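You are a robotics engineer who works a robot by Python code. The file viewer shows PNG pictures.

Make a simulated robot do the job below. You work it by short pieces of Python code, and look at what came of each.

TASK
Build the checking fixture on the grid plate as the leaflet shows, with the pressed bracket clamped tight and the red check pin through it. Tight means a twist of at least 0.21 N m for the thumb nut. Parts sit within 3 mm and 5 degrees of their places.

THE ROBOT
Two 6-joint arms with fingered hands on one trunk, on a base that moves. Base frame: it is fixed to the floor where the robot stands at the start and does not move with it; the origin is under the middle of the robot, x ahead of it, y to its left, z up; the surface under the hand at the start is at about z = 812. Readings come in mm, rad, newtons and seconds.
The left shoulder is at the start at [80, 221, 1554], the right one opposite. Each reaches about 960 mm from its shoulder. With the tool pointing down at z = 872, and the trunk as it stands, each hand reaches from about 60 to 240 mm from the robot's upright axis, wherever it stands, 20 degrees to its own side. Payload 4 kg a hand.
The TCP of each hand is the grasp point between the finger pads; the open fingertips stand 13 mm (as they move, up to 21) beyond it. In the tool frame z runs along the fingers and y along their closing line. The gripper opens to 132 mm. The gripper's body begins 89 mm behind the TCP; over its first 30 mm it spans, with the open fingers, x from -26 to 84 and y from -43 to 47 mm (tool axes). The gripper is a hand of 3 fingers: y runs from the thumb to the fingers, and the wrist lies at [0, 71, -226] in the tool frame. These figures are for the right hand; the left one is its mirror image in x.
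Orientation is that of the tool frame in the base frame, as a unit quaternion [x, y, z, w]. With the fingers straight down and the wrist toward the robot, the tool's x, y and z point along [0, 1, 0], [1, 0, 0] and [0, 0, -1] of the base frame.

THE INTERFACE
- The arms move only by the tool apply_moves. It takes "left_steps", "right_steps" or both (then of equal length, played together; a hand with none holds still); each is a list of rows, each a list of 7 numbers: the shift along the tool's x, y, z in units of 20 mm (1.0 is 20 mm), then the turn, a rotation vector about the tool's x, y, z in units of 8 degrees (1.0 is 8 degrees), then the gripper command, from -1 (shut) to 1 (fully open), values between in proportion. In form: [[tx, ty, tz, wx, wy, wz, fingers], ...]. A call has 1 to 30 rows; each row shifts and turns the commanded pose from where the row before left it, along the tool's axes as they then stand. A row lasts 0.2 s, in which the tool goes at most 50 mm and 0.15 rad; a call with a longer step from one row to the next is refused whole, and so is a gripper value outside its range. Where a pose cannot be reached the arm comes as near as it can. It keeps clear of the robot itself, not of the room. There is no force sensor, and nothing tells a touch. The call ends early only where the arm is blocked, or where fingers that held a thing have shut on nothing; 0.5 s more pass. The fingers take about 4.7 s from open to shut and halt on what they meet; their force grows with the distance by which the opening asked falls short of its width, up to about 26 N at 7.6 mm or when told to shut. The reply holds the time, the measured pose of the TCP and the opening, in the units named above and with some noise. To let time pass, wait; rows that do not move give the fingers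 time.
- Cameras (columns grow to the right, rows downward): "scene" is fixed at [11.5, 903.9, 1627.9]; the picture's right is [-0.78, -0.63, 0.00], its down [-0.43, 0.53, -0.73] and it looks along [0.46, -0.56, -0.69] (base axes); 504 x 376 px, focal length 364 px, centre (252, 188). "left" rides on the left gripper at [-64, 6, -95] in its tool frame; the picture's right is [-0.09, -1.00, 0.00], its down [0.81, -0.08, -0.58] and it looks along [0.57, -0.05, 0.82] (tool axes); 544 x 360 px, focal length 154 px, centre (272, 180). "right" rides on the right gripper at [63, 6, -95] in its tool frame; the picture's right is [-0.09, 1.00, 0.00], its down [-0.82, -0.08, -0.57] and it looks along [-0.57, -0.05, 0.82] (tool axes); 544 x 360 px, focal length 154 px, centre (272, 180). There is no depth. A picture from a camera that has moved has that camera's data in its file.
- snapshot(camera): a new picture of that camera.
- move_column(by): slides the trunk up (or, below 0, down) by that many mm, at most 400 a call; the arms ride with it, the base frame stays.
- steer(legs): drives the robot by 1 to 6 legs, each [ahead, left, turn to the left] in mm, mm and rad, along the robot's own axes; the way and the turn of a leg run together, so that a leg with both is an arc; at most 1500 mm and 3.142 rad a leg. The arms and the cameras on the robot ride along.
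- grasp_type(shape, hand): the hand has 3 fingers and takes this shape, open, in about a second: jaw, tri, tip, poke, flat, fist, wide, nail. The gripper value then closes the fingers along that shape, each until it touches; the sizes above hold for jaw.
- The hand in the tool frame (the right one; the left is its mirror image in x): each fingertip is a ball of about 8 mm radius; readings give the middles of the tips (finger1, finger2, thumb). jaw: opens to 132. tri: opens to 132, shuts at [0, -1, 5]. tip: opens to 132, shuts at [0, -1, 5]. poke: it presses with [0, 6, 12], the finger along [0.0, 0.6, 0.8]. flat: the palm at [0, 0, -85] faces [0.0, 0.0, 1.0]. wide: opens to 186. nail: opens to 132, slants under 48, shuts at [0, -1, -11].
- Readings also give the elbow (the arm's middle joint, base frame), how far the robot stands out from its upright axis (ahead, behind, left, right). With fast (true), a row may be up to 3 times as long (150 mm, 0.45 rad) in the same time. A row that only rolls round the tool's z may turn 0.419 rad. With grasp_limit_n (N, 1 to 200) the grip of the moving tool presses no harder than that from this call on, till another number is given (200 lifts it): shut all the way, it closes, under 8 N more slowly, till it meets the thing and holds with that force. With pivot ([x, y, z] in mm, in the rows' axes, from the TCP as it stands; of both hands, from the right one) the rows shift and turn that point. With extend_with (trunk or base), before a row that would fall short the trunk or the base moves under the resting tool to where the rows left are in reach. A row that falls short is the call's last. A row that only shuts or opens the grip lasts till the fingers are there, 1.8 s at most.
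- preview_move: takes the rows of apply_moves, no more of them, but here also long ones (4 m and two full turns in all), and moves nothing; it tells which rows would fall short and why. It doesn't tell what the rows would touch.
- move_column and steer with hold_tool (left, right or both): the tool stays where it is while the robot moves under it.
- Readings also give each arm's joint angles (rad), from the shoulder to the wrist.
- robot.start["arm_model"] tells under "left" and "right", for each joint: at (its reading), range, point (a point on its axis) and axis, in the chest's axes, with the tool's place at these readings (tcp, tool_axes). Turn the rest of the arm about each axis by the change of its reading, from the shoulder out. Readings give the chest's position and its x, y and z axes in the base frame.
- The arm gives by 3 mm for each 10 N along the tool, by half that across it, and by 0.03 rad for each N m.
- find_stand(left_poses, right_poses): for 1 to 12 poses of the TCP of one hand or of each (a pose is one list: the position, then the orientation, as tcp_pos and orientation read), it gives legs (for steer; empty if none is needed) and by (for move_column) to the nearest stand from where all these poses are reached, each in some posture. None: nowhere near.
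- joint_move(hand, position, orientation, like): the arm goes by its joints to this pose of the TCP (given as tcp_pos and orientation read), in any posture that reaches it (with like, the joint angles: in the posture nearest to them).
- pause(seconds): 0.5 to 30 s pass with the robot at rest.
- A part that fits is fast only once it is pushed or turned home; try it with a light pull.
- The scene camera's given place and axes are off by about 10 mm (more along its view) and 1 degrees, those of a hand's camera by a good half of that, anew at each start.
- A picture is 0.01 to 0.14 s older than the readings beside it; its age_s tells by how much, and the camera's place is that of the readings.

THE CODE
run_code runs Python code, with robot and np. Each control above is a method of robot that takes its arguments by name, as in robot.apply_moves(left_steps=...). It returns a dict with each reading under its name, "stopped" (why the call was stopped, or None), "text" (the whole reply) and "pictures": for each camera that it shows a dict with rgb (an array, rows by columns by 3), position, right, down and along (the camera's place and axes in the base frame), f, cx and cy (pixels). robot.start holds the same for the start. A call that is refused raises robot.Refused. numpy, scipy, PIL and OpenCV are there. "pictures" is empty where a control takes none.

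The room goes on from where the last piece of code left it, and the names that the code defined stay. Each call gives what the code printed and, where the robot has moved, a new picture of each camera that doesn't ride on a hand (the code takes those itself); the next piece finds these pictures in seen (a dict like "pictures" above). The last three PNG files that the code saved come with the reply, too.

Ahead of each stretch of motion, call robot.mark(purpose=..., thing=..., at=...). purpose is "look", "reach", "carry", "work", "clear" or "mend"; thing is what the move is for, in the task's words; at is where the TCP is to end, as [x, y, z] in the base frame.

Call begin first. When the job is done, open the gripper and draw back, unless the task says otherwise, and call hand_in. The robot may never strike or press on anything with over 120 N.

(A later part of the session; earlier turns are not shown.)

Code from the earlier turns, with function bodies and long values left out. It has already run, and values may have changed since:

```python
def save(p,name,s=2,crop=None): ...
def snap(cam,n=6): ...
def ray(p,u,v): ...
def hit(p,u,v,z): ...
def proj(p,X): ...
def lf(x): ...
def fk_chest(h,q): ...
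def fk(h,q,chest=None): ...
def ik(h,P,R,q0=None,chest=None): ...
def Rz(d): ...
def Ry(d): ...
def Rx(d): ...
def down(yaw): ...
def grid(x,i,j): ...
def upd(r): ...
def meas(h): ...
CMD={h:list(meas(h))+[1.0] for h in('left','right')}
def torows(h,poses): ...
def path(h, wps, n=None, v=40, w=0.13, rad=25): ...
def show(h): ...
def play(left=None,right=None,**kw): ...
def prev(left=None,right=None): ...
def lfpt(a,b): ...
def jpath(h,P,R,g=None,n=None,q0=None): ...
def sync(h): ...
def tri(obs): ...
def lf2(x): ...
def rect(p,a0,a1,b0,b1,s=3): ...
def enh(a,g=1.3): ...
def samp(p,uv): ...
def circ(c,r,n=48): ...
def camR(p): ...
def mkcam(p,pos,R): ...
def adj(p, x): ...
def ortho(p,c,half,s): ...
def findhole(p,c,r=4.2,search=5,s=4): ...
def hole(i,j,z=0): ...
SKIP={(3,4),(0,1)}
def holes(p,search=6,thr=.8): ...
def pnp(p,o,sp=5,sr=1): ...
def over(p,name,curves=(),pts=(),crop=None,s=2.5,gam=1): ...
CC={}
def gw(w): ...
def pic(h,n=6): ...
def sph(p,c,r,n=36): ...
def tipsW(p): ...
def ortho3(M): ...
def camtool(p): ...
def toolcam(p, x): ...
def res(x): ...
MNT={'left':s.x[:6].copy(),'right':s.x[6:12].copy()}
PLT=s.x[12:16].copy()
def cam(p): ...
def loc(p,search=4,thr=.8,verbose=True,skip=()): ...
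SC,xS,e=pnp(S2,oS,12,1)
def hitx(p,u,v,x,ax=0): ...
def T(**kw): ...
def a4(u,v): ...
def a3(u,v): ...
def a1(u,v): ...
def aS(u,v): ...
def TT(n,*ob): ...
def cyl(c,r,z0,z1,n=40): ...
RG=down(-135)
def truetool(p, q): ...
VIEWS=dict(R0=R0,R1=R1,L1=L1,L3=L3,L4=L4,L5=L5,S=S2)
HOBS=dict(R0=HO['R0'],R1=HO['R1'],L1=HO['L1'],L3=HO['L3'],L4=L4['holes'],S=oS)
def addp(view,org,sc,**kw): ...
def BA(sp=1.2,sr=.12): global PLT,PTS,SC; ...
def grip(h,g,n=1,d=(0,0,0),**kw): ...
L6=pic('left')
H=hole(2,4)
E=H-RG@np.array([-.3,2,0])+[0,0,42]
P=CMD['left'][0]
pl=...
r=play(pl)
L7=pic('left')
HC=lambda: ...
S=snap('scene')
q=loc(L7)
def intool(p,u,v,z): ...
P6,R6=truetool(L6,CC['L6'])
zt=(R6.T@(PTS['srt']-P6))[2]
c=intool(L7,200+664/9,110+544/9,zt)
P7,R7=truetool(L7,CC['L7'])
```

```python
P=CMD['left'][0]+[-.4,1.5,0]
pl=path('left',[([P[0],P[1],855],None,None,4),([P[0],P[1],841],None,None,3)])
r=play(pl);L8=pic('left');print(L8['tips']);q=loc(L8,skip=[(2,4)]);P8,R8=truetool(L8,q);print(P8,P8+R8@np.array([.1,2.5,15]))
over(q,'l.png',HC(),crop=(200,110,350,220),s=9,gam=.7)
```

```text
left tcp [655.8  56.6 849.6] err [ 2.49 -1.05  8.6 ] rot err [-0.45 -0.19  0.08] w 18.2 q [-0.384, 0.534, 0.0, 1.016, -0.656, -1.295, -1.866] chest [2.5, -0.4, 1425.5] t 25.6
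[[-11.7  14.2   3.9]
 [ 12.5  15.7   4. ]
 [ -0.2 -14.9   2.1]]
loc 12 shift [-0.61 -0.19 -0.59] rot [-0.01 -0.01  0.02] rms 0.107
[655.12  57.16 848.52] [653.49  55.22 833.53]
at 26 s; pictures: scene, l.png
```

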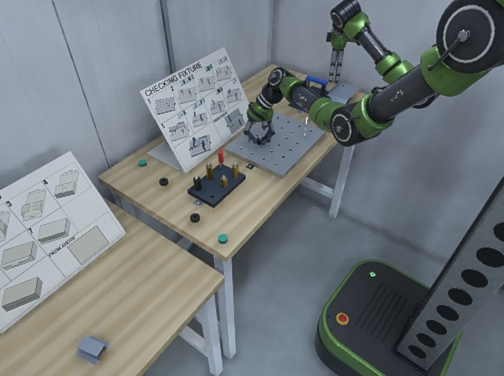

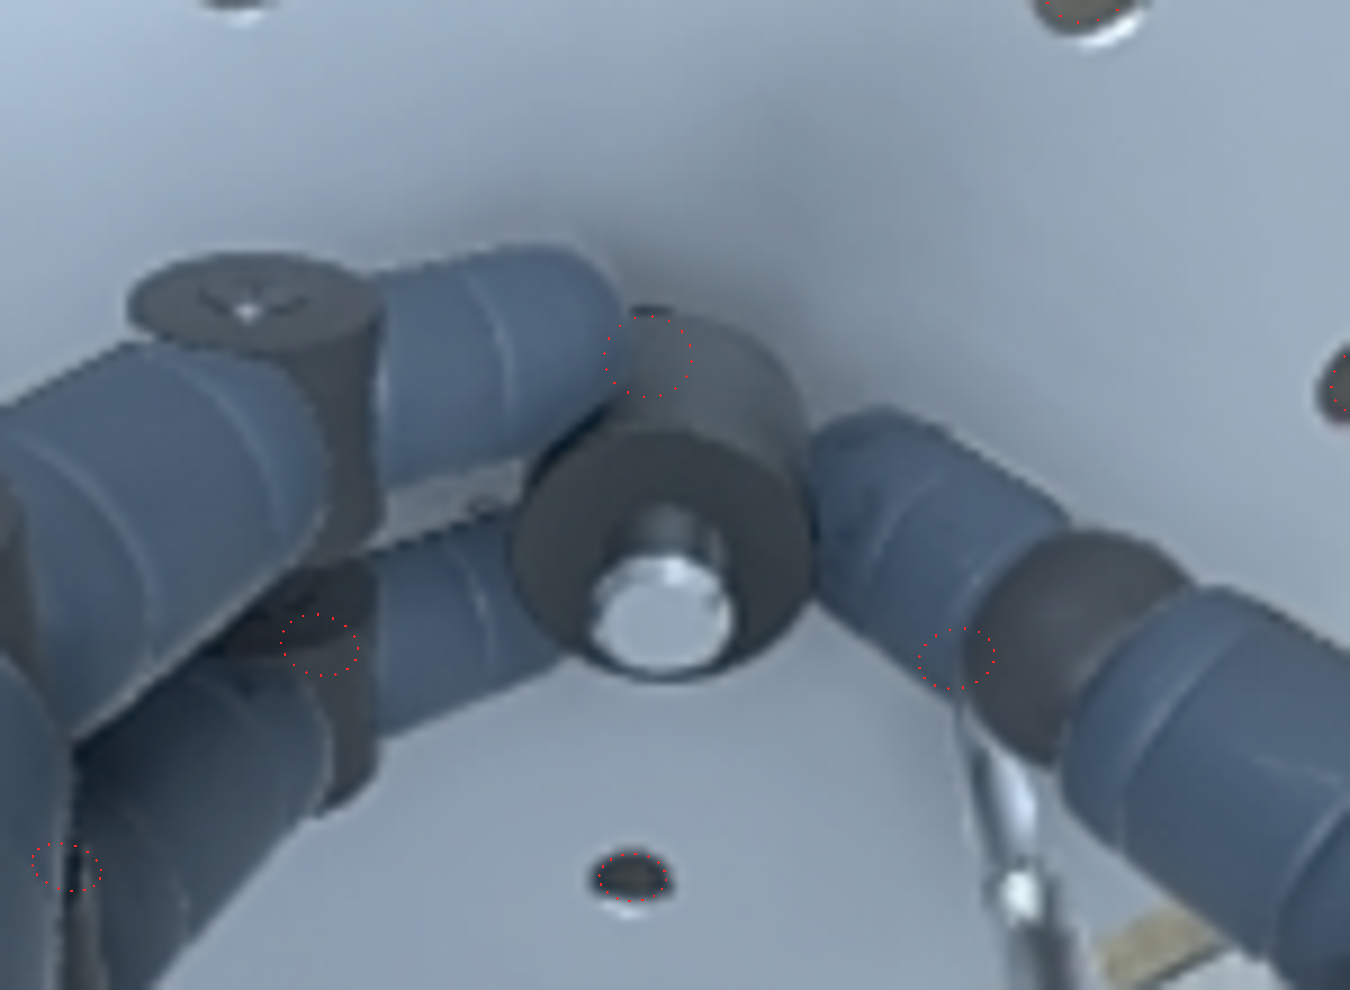

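```python
def step(h,d,n=1,g=None,R=None,**kw):
    P=CMD[h][0]+np.array(d,float);return play(**{h:path(h,[(P,R,g)],n=n)},**kw)
def chk(h,pt=(0,0,0),skip=(),crop=(200,110,350,220),s=8,name='l.png',extra=[]):
    p=pic(h);q=loc(p,skip=skip);P,R=truetool(p,q);p['true']=(P,R);p['loc']=q
    print('true',P,'true-cmd',P-CMD[h][0],'pt',P+R@np.array(pt,float),'tips',p['tips'].tolist())
    over(q,name,HC()+extra,crop=crop,s=s,gam=.7);return p
HC=lambda:[circ(hole(i,j),5.1,16) for i in range(4) for j in range(6)]
r=step('left',[0,-.3,6.5],2);p=chk('left',[.1,2.5,15],[(2,4)])
```

```text
left tcp [655.4  56.5 848.7] err [ 2.09 -0.85  1.2 ] rot err [-0.62  0.01  0.08] w 18.5 q [-0.386, 0.531, 0.0, 1.025, -0.654, -1.304, -1.871] chest [4.9, -1.1, 1423.4] t 26.3
loc 13 shift [-0.3  -0.33 -0.44] rot [-0.03 -0.05  0.05] rms 0.115
true [655.32  56.5  849.06] true-cmd [ 2.01 -0.85  1.56] pt [653.63  54.57 834.07] tips [[-11.7, 14.2, 3.9], [12.5, 15.7, 4.0], [0.4, -16.0, 1.7]]
at 26 s; pictures: scene, l.png
```

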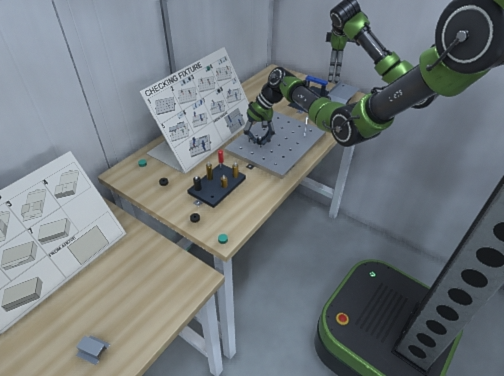

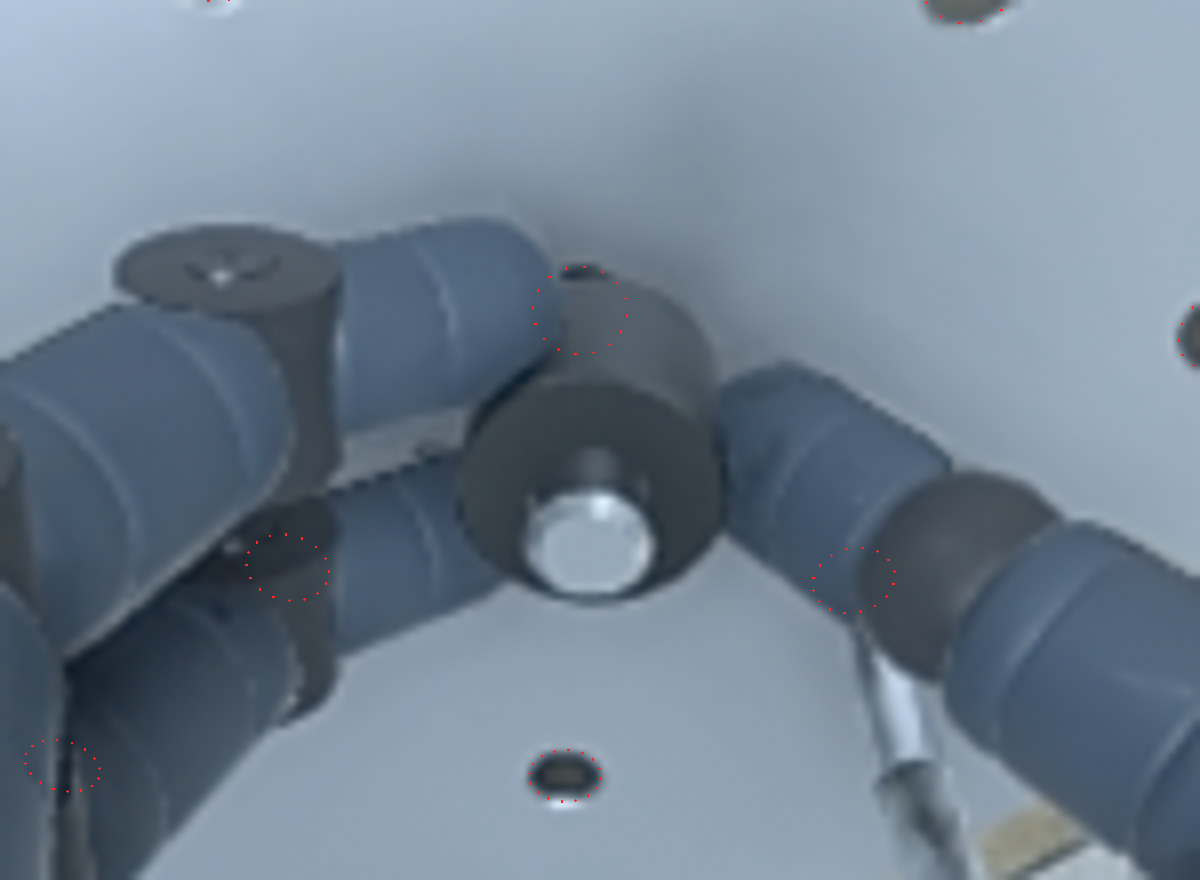

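```python
r=step('left',[-1.8,.4,-.7],3);p=chk('left',[.1,2.5,15],[(2,4)])
```

```text
left tcp [652.7  56.8 847.2] err [ 1.19 -0.95  0.4 ] rot err [-0.57  0.11  0.08] w 18.5 q [-0.386, 0.524, 0.0, 1.033, -0.653, -1.304, -1.871] chest [4.9, -1.5, 1423.6] t 27.3
loc 13 shift [ 0.09 -0.3  -0.2 ] rot [-0.    0.05  0.03] rms 0.13
true [652.89  56.34 847.49] true-cmd [ 1.38 -1.41  0.69] pt [651.17  54.38 832.51] tips [[-11.7, 14.2, 3.9], [12.5, 15.7, 4.0], [0.4, -16.0, 1.7]]
at 27 s; pictures: scene, l.png
```

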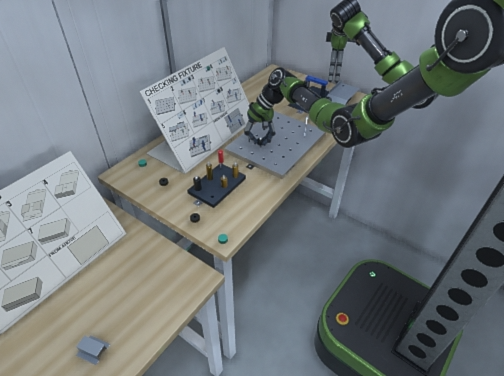

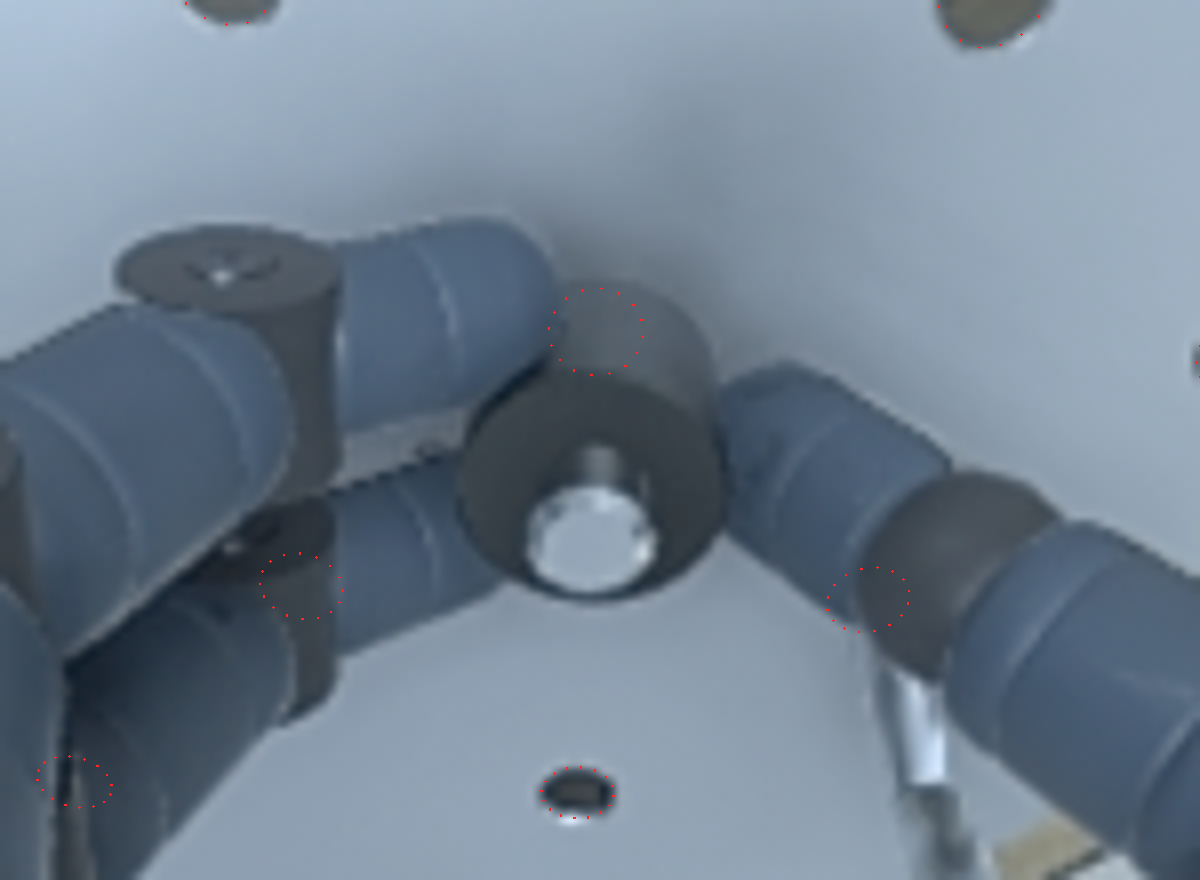

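```python
robot.mark(purpose='work',thing='press the short black rest home',at=[652.,57.,836.])
r=step('left',[0,.4,-15],5);p=chk('left',[.1,2.5,15],[(2,4)])
```

```text
left tcp [653.3  56.1 834.1] err [ 1.79 -2.05  2.3 ] rot err [-0.72  0.05 -0.03] w 18.5 q [-0.386, 0.531, 0.0, 0.983, -0.658, -1.269, -1.843] chest [3.9, -2.5, 1423.5] t 28.7
loc 11 shift [ 0.14  0.3  -0.61] rot [ 0.01 -0.06  0.08] rms 0.104
true [653.02  56.25 834.45] true-cmd [ 1.51 -1.9   2.65] pt [651.31  54.27 819.46] tips [[-11.7, 14.2, 3.9], [12.5, 15.7, 4.0], [0.4, -16.0, 1.7]]
at 29 s; pictures: scene, l.png
```

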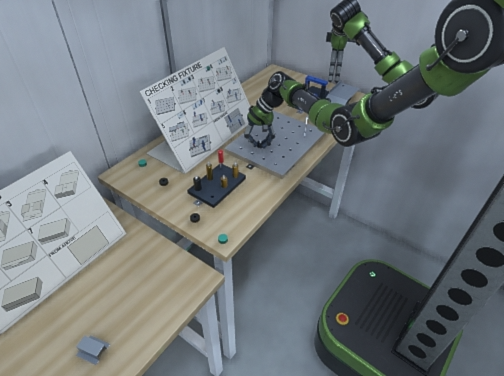

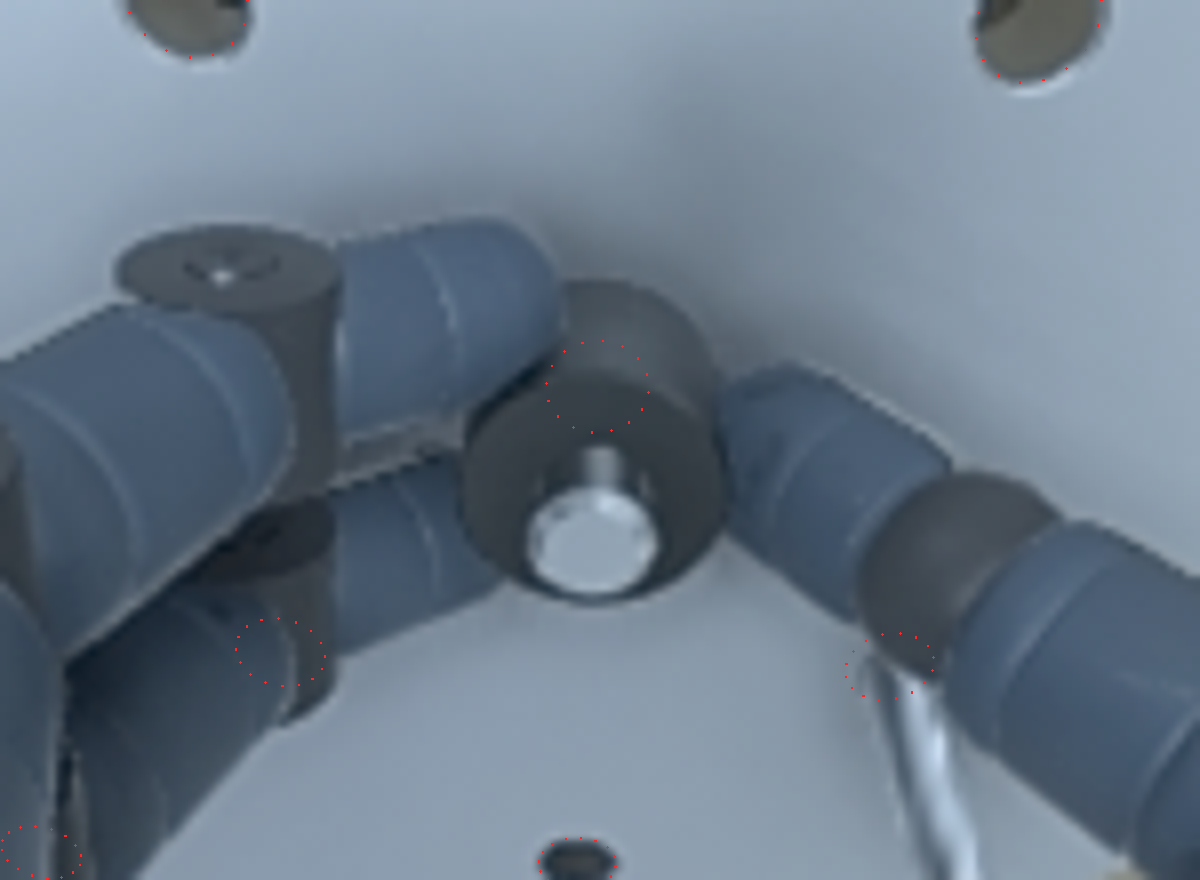

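```python
r=step('left',[0,-.5,-7],3);p=chk('left',[.1,2.5,13],[(2,4)],name='a.png',extra=cyl(hole(2,4),12,PLT[2],PLT[2]+20))
r=step('left',[0,0,11.5],3);p=chk('left',[.1,2.5,13],[(2,4)],name='b.png',extra=cyl(hole(2,4),12,PLT[2],PLT[2]+20))
```

```text
left tcp [653.5  56.9 833.8] err [ 1.99 -0.75  9.  ] rot err [-0.56 -0.14  0.18] w 18.7 q [-0.386, 0.538, 0.0, 0.963, -0.663, -1.258, -1.834] chest [1.6, -0.6, 1424.9] t 29.6
loc 11 shift [-0.02 -0.75 -0.88] rot [-0.   -0.1   0.12] rms 0.092
true [653.1   56.05 833.44] true-cmd [ 1.59 -1.6   8.64] pt [651.45  54.11 820.45] tips [[-11.6, 13.2, 4.1], [12.5, 13.9, 3.8], [0.3, -15.8, 3.7]]
left tcp [651.8  55.8 836.9] err [ 0.29 -1.85  0.6 ] rot err [-0.51 -0.04  0.08] w 18.6 q [-0.387, 0.527, 0.0, 0.997, -0.66, -1.276, -1.847] chest [5.0, -1.1, 1423.5] t 30.8
loc 11 shift [ 0.25 -0.33 -1.26] rot [0.06 0.03 0.14] rms 0.119
true [652.47  56.18 835.91] true-cmd [ 0.96 -1.47 -0.39] pt [650.78  54.23 822.92] tips [[-11.6, 13.2, 4.1], [12.5, 13.9, 3.8], [0.3, -15.8, 3.7]]
at 31 s; pictures: scene, a.png, b.png
```

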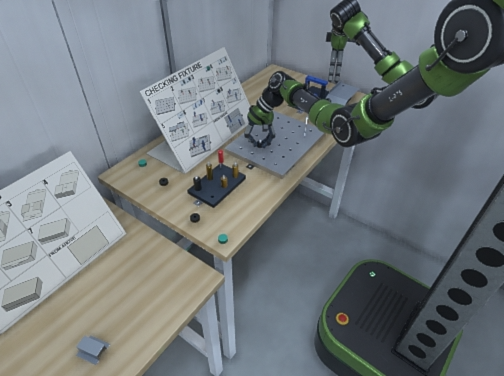

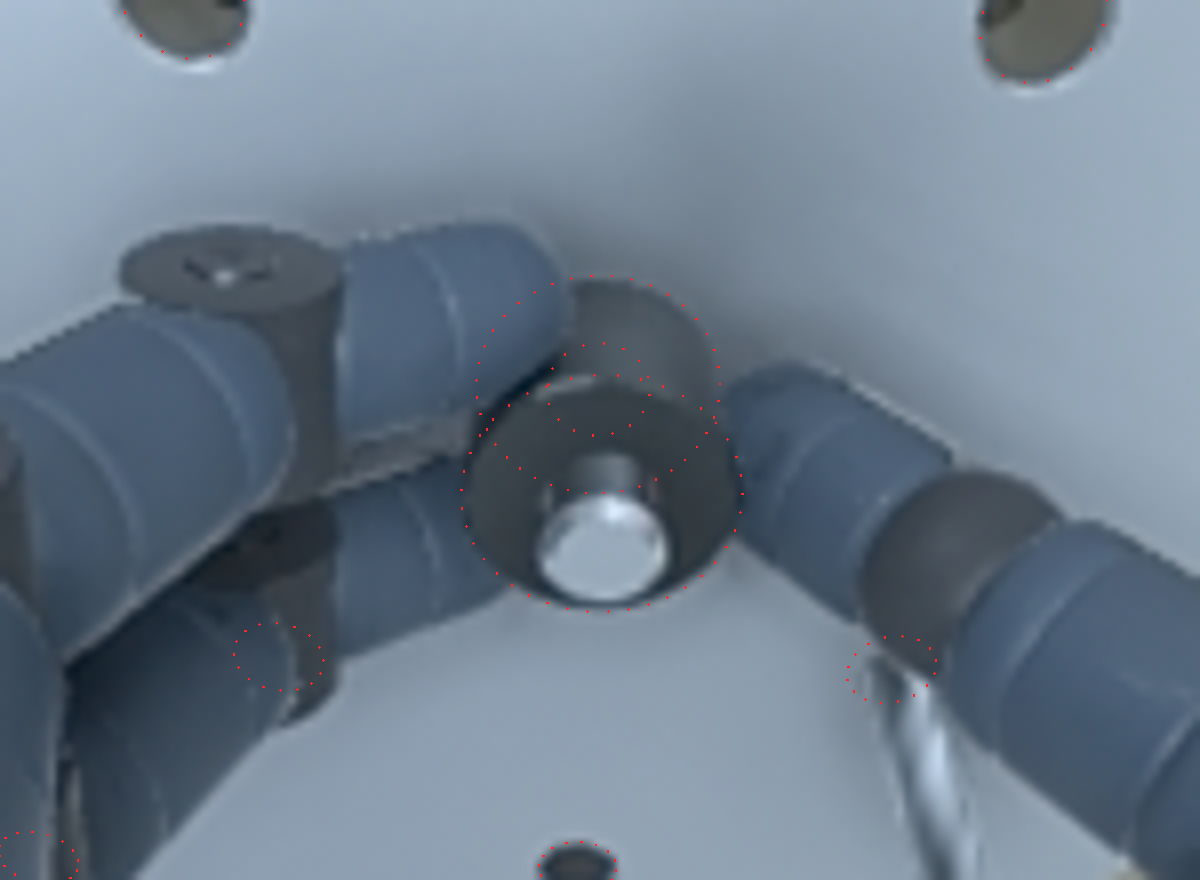

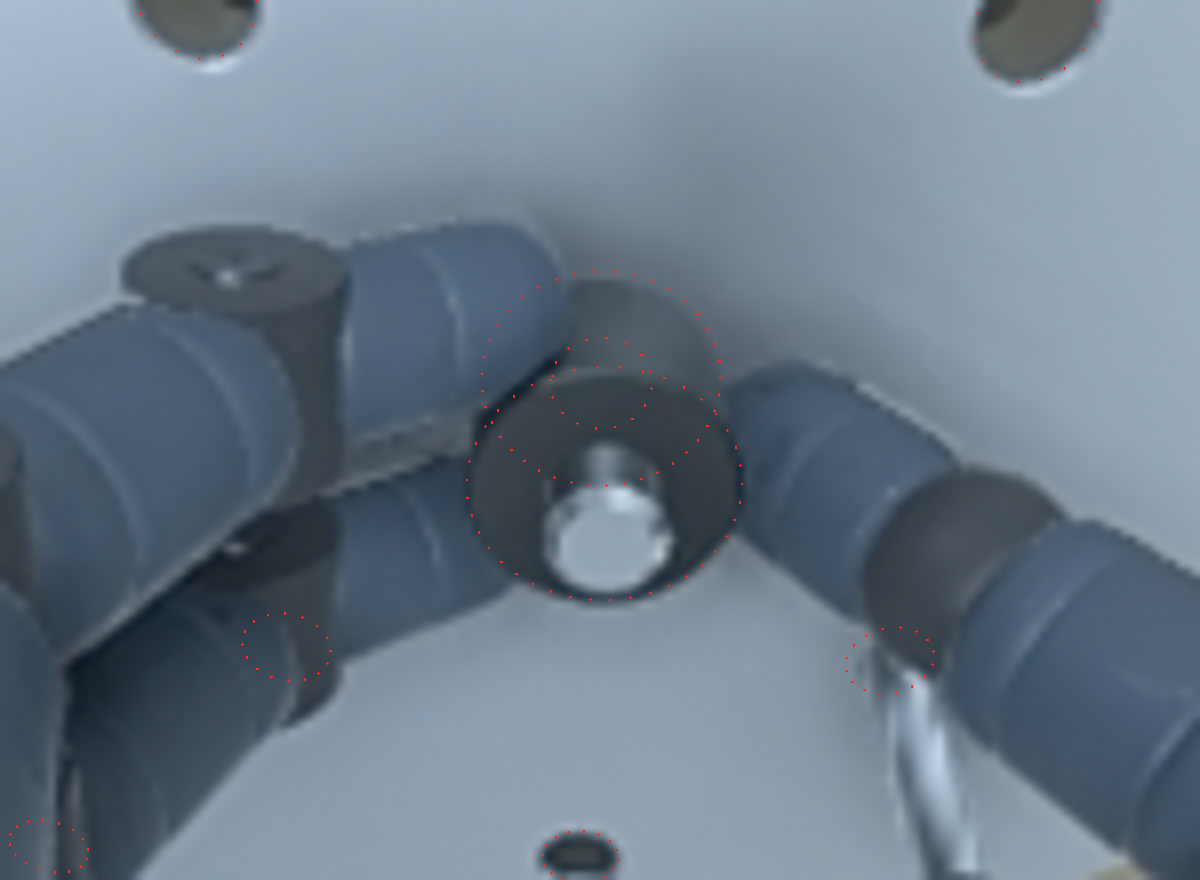

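```python
r=step('left',[0,0,2.2],1);p=chk('left',[.1,2.5,13],[(2,4)],name='b.png',extra=cyl(hole(2,4),12,PLT[2],PLT[2]+20))
```

```text
left tcp [653.1  55.6 839.1] err [ 1.59 -2.05  0.6 ] rot err [-0.51 -0.04  0.08] w 18.6 q [-0.387, 0.525, 0.0, 1.004, -0.658, -1.283, -1.852] chest [4.7, -1.0, 1423.6] t 31.4
loc 11 shift [-0.56 -0.11 -1.31] rot [ 0.   -0.01  0.07] rms 0.089
true [652.36  56.31 838.5 ] true-cmd [ 0.85 -1.34  0.  ] pt [650.66  54.37 825.52] tips [[-11.6, 13.2, 4.1], [12.5, 13.9, 3.8], [0.3, -15.8, 3.7]]
at 31 s; pictures: scene, b.png
```

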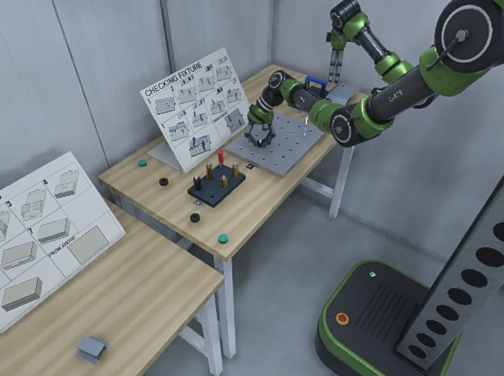

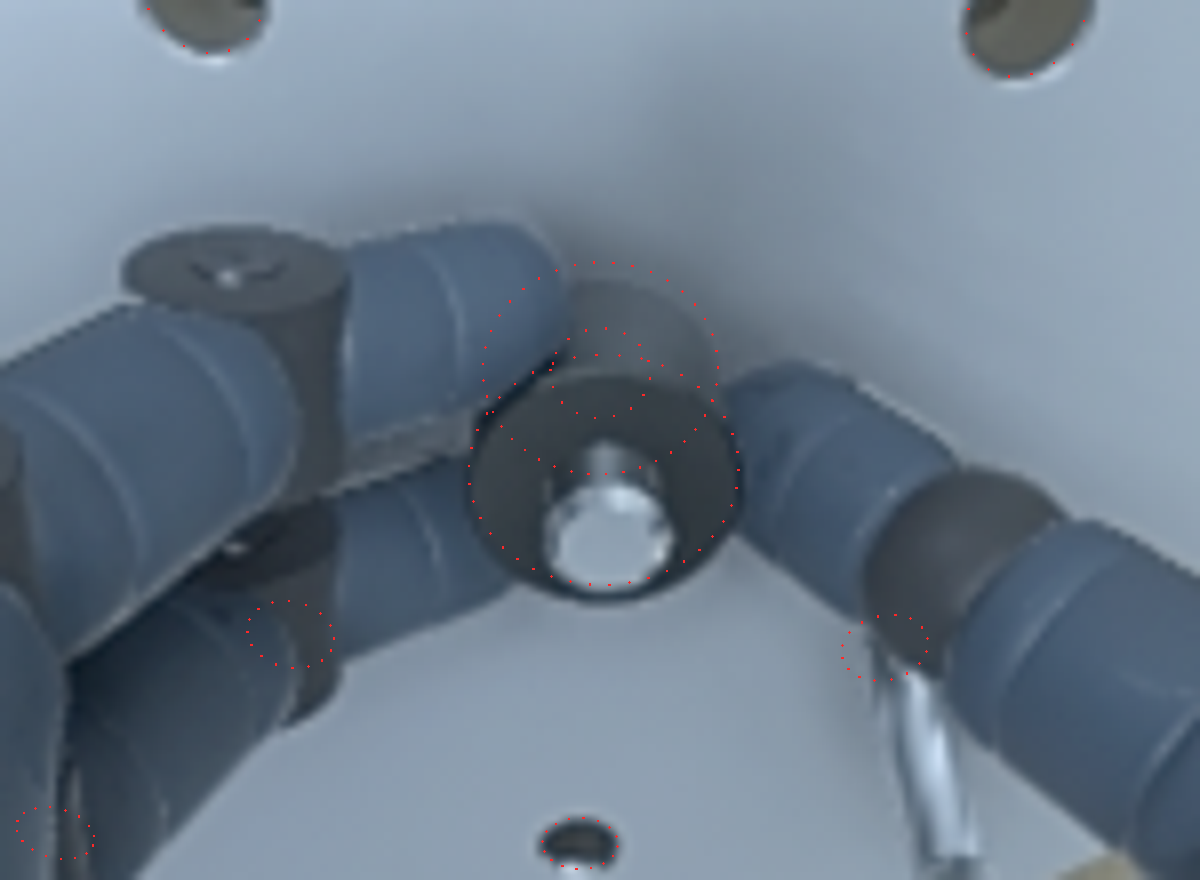

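```python
r=step('left',[0,0,-9],3)
robot.mark(purpose='clear',thing='the short black rest',at=[652.,57.,905.])
r=grip('left',gw(38),1,d=(0,0,4));p=chk('left',[.1,2.5,13],[(2,4)],name='b.png',extra=cyl(hole(2,4),12,PLT[2],PLT[2]+20))
def zon(p,u,v,xy):
    o,d=ray(p,u,v);t=(np.array(xy[:2])-o[:2])@d[:2]/(d[:2]@d[:2]);X=o+t*d;return X
print(zon(SC,220+783/9,60+515/9,hole(0,1)),hole(0,1),zon(SC,220+264/9,60+605/9,hole(3,4)),hole(3,4))
print(zon(CC['R0'],150+445/6,115+165/6,hole(0,1)),zon(CC['L1'],513/6,985/6,hole(3,4)),zon(CC['L7'],804/2.5,560/2.5,hole(3,4)))
for yaw in(-95,-110,-120,-135,-150):
    print(yaw,[ik('left',hole(1,1,z),down(yaw)) for z in(25,125)])
```

```text
left tcp [652.8  56.1 833.7] err [ 1.29 -1.55  4.2 ] rot err [-0.41 -0.08  0.18] w 18.6 q [-0.386, 0.536, 0.0, 0.972, -0.663, -1.264, -1.838] chest [3.6, -1.5, 1423.7] t 32.4
left tcp [653.3  56.4 833.5] err [ 1.79 -1.25  0.  ] rot err [-0.42  0.18 -0.03] w 24.8 q [-0.387, 0.531, 0.0, 0.983, -0.661, -1.271, -1.841] chest [5.1, -1.0, 1423.7] t 33.2
loc 11 shift [ 0.06 -1.28 -0.17] rot [-0.   -0.   -0.03] rms 0.105
true [651.72  56.22 833.73] true-cmd [ 0.21 -1.43  0.23] pt [650.01  54.3  820.75] tips [[-11.5, 17.7, 4.3], [11.4, 18.0, 3.8], [-0.6, -20.0, 3.4]]
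[ 561.76 -101.57  907.35] [ 562.24 -101.3   821.49] [701.08  58.05 885.28] [701.69  58.55 821.49]
[ 562.55 -101.6   910.07] [701.    58.1  886.53] [701.69  58.54 887.35]
-95 [(array([-0.63,  0.97,  0.  ,  0.21, -0.58, -1.54, -0.9 ]), np.float64(13.094914292428815)), (array([-0.63,  0.86,  0.  ,  0.71, -0.62, -1.91, -1.14]), np.float64(2.886410310939438e-13))]
-110 [(array([-0.65,  0.96,  0.  ,  0.21, -0.67, -1.44, -1.09]), np.float64(3.2448512588477514)), (array([-0.65,  0.78,  0.  ,  0.87, -0.68, -1.82, -1.39]), np.float64(1.4613986410971896e-13))]
-120 [(array([-0.65,  0.84,  0.  ,  0.46, -0.7 , -1.44, -1.3 ]), np.float64(4.2600310397532544e-13)), (array([-0.65,  0.73,  0.  ,  0.96, -0.7 , -1.74, -1.55]), np.float64(6.361115423105412e-12))]
-135 [(array([-0.65,  0.71,  0.  ,  0.7 , -0.71, -1.36, -1.57]), np.float64(3.6370961751328885e-13)), (array([-0.65,  0.66,  0.  ,  1.08, -0.69, -1.61, -1.78]), np.float64(2.2502358779107494e-13))]
-150 [(array([-0.64,  0.62,  0.  ,  0.86, -0.67, -1.24, -1.83]), np.float64(1.369489777532987e-12)), (array([-0.64,  0.6 ,  0.  ,  1.18, -0.63, -1.48, -2.02]), np.float64(9.46047020117687e-13))]
at 33 s; pictures: scene, b.png
```

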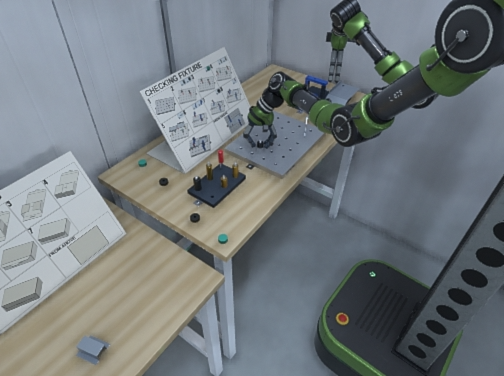

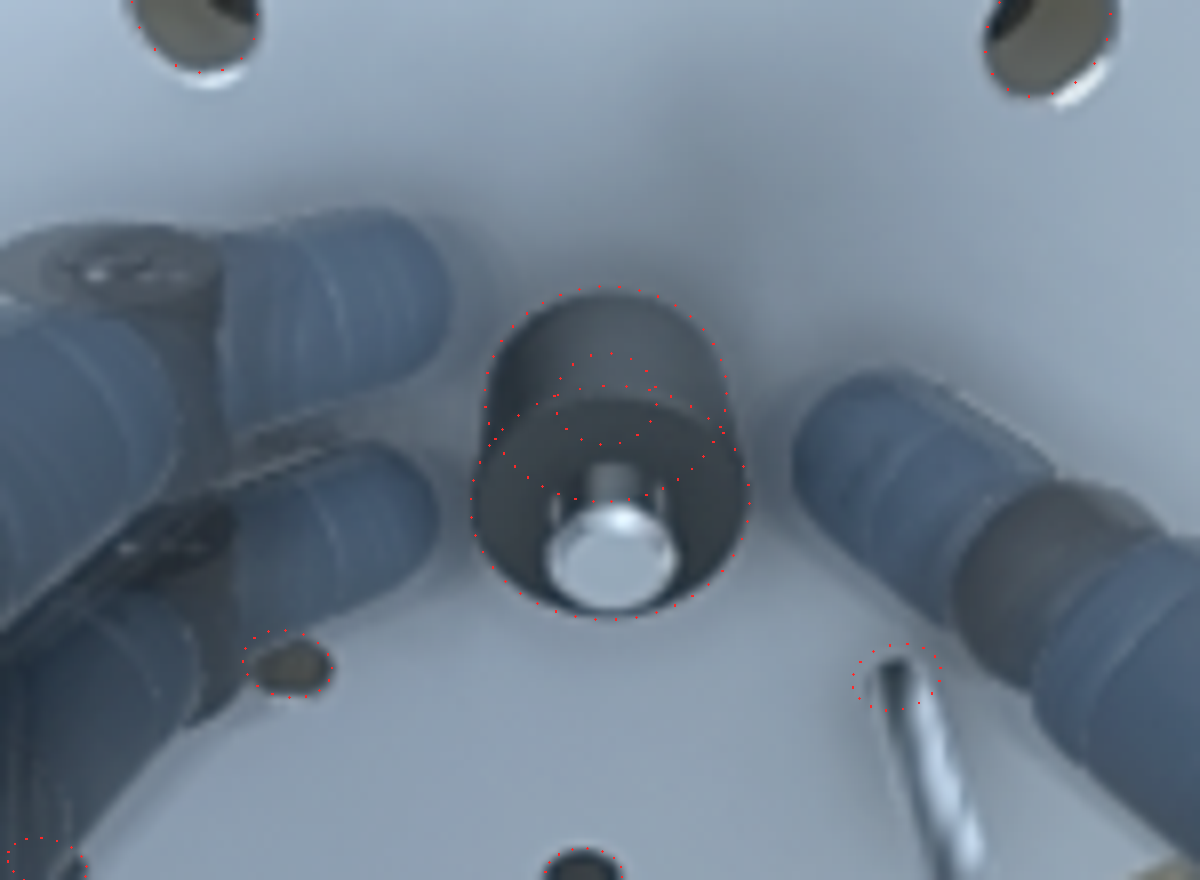

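```python
pA=chk('left',skip=[(2,4)],name='a.png',extra=cyl(hole(2,4),12,PLT[2],PLT[2]+20))
SKIP.add((2,4));ZR=819
TR=np.array([666.1,357.3,ZR]);G=TR+[0,0,23]-RG@np.array([0,2,0])+[-.6,.4,1]
robot.mark(purpose='reach',thing='the tall black rest',at=list(map(float,G)))
P=CMD['left'][0]
pl=path('left',[(P+[0,0,40],None,None,25),([P[0],P[1]+10,915],None,None),([P[0],P[1]+60,930],None,None),([G[0],G[1]-40,930],None,None),([G[0],G[1],895],None,None),(G,None,None,20)]);prev(pl)
r=play(pl);p=pic('left');q=cam(p);print(camtool(p)[0])
over(q,'l.png',cyl(TR,12,ZR,ZR+45)+cyl([670.1,297.5],10,ZR,ZR+58.5),crop=(150,70,410,260),s=6,gam=.7)
```

```text
loc 11 shift [-0.   -1.22 -0.21] rot [-0.01 -0.01 -0.03] rms 0.118
true [651.6   56.27 833.71] true-cmd [ 0.09 -1.38  0.21] pt [651.6   56.27 833.71] tips [[-11.5, 17.7, 4.3], [11.4, 18.0, 3.8], [-0.6, -20.0, 3.4]]
every row is in reach
left fingertips at the last pose, as now bent (base frame): [[642.0, 350.0, 838.0], [658.0, 332.0, 838.0], [685.0, 377.0, 839.0]]
left tcp [667.1 358.7 845.2] err [ 0.19 -0.41  2.2 ] rot err [-0.17  0.19  0.08] w 36.3 q [0.162, 0.457, 0.0, 1.129, -0.449, -1.038, -2.395] chest [4.6, 1.8, 1423.6] t 37.0
[667.01 358.89 844.  ]
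at 37 s; pictures: scene, a.png, l.png
```

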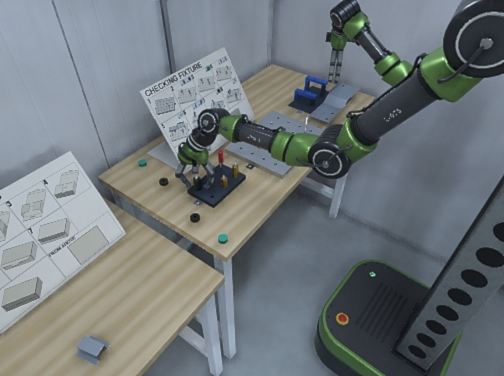

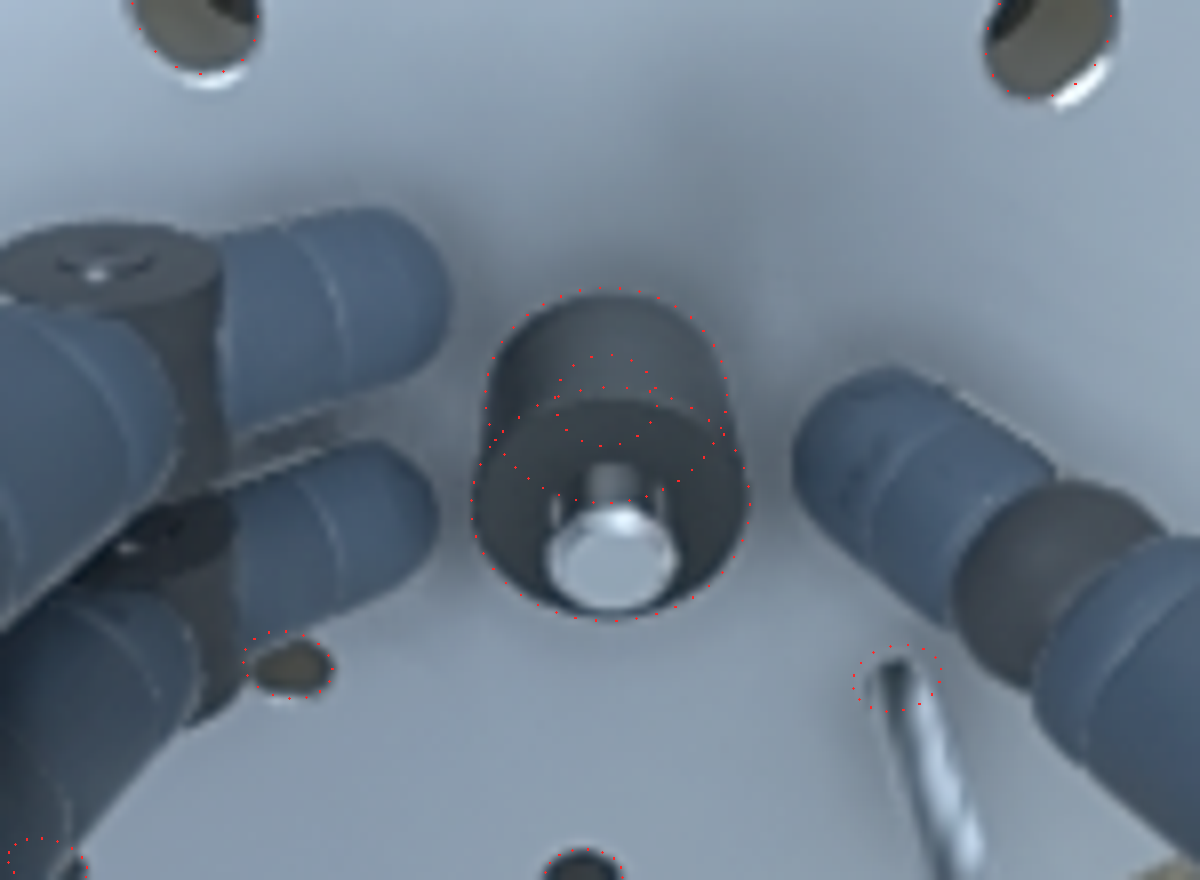

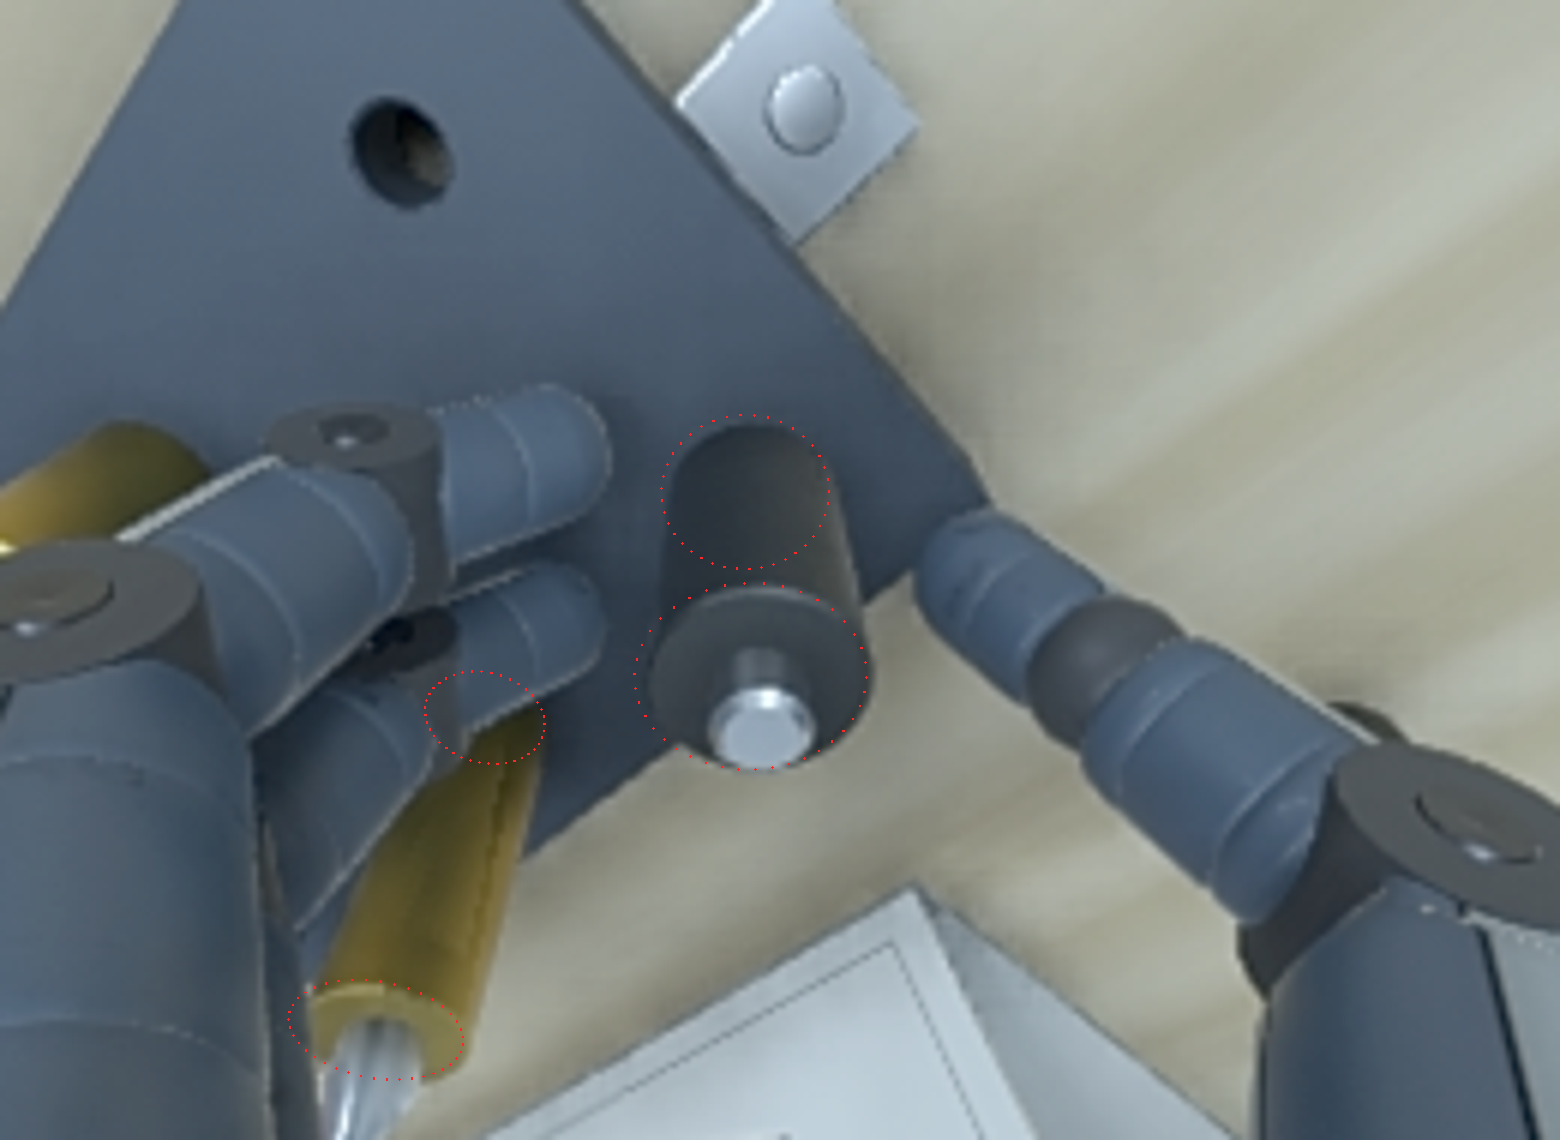

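```python
pT0=p
r=grip('left',-1,2,d=(.6,.6,0));pT1=pic('left');print(pT1['tips'])
RP=down(-125);H=hole(1,1);E=H-RP@np.array([-.1,1.8,0])+[0,0,25+14.5+7]+[-1.2,1.2,0]
robot.mark(purpose='carry',thing='the tall black rest',at=[float(E[0]),float(E[1]),846.])
P=CMD['left'][0]
pl=path('left',[(P+[0,0,24],None,None,10),(P+[0,0,85],None,None,30),([P[0]-10,P[1]-35,952],None,None),([E[0]+15,E[1]+70,950],RP,None),([E[0],E[1],915],None,None),(E,None,None,20)]);prev(pl)
r=play(pl);pT2=chk('left',[-.1,1.8,39.5],[(1,1)]);print(H)
over(pT1,'a.png',crop=(200,110,350,220),s=8,gam=.7)
```

```text
left tcp [668.4 357.2 843.8] err [ 0.89 -2.51  0.8 ] rot err [-0.12  0.3   0.08] w 14.7 q [0.162, 0.459, 0.0, 1.126, -0.449, -1.035, -2.395] chest [4.7, 1.8, 1423.6] t 38.8
[[-11.7  13.5   4.7]
 [ 11.8  17.8   4.7]
 [ -0.9 -14.4   3.2]]
every row is in reach
left fingertips at the last pose, as now bent (base frame): [[596.0, -100.0, 864.0], [612.0, -117.0, 864.0], [621.0, -84.0, 866.0]]
left tcp [612.9 -94.8 869.4] err [0.86 0.49 1.41] rot err [-0.18  0.18 -0.28] w 14.5 q [-0.651, 0.731, 0.0, 0.733, -0.696, -1.511, -1.473] chest [4.1, -1.5, 1423.6] t 43.8
loc 9 shift [ 0.71 -0.3  -0.01] rot [-0.01 -0.01  0.02] rms 0.07
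true [612.7  -95.79 868.64] true-cmd [ 0.65 -0.51  0.65] pt [611.49 -97.28 829.14] tips [[-12.2, 12.3, 4.9], [10.9, 17.2, 4.7], [0.2, -14.2, 3.7]]
[612.13 -97.9  821.49]
at 44 s; pictures: scene, l.png, a.png
```

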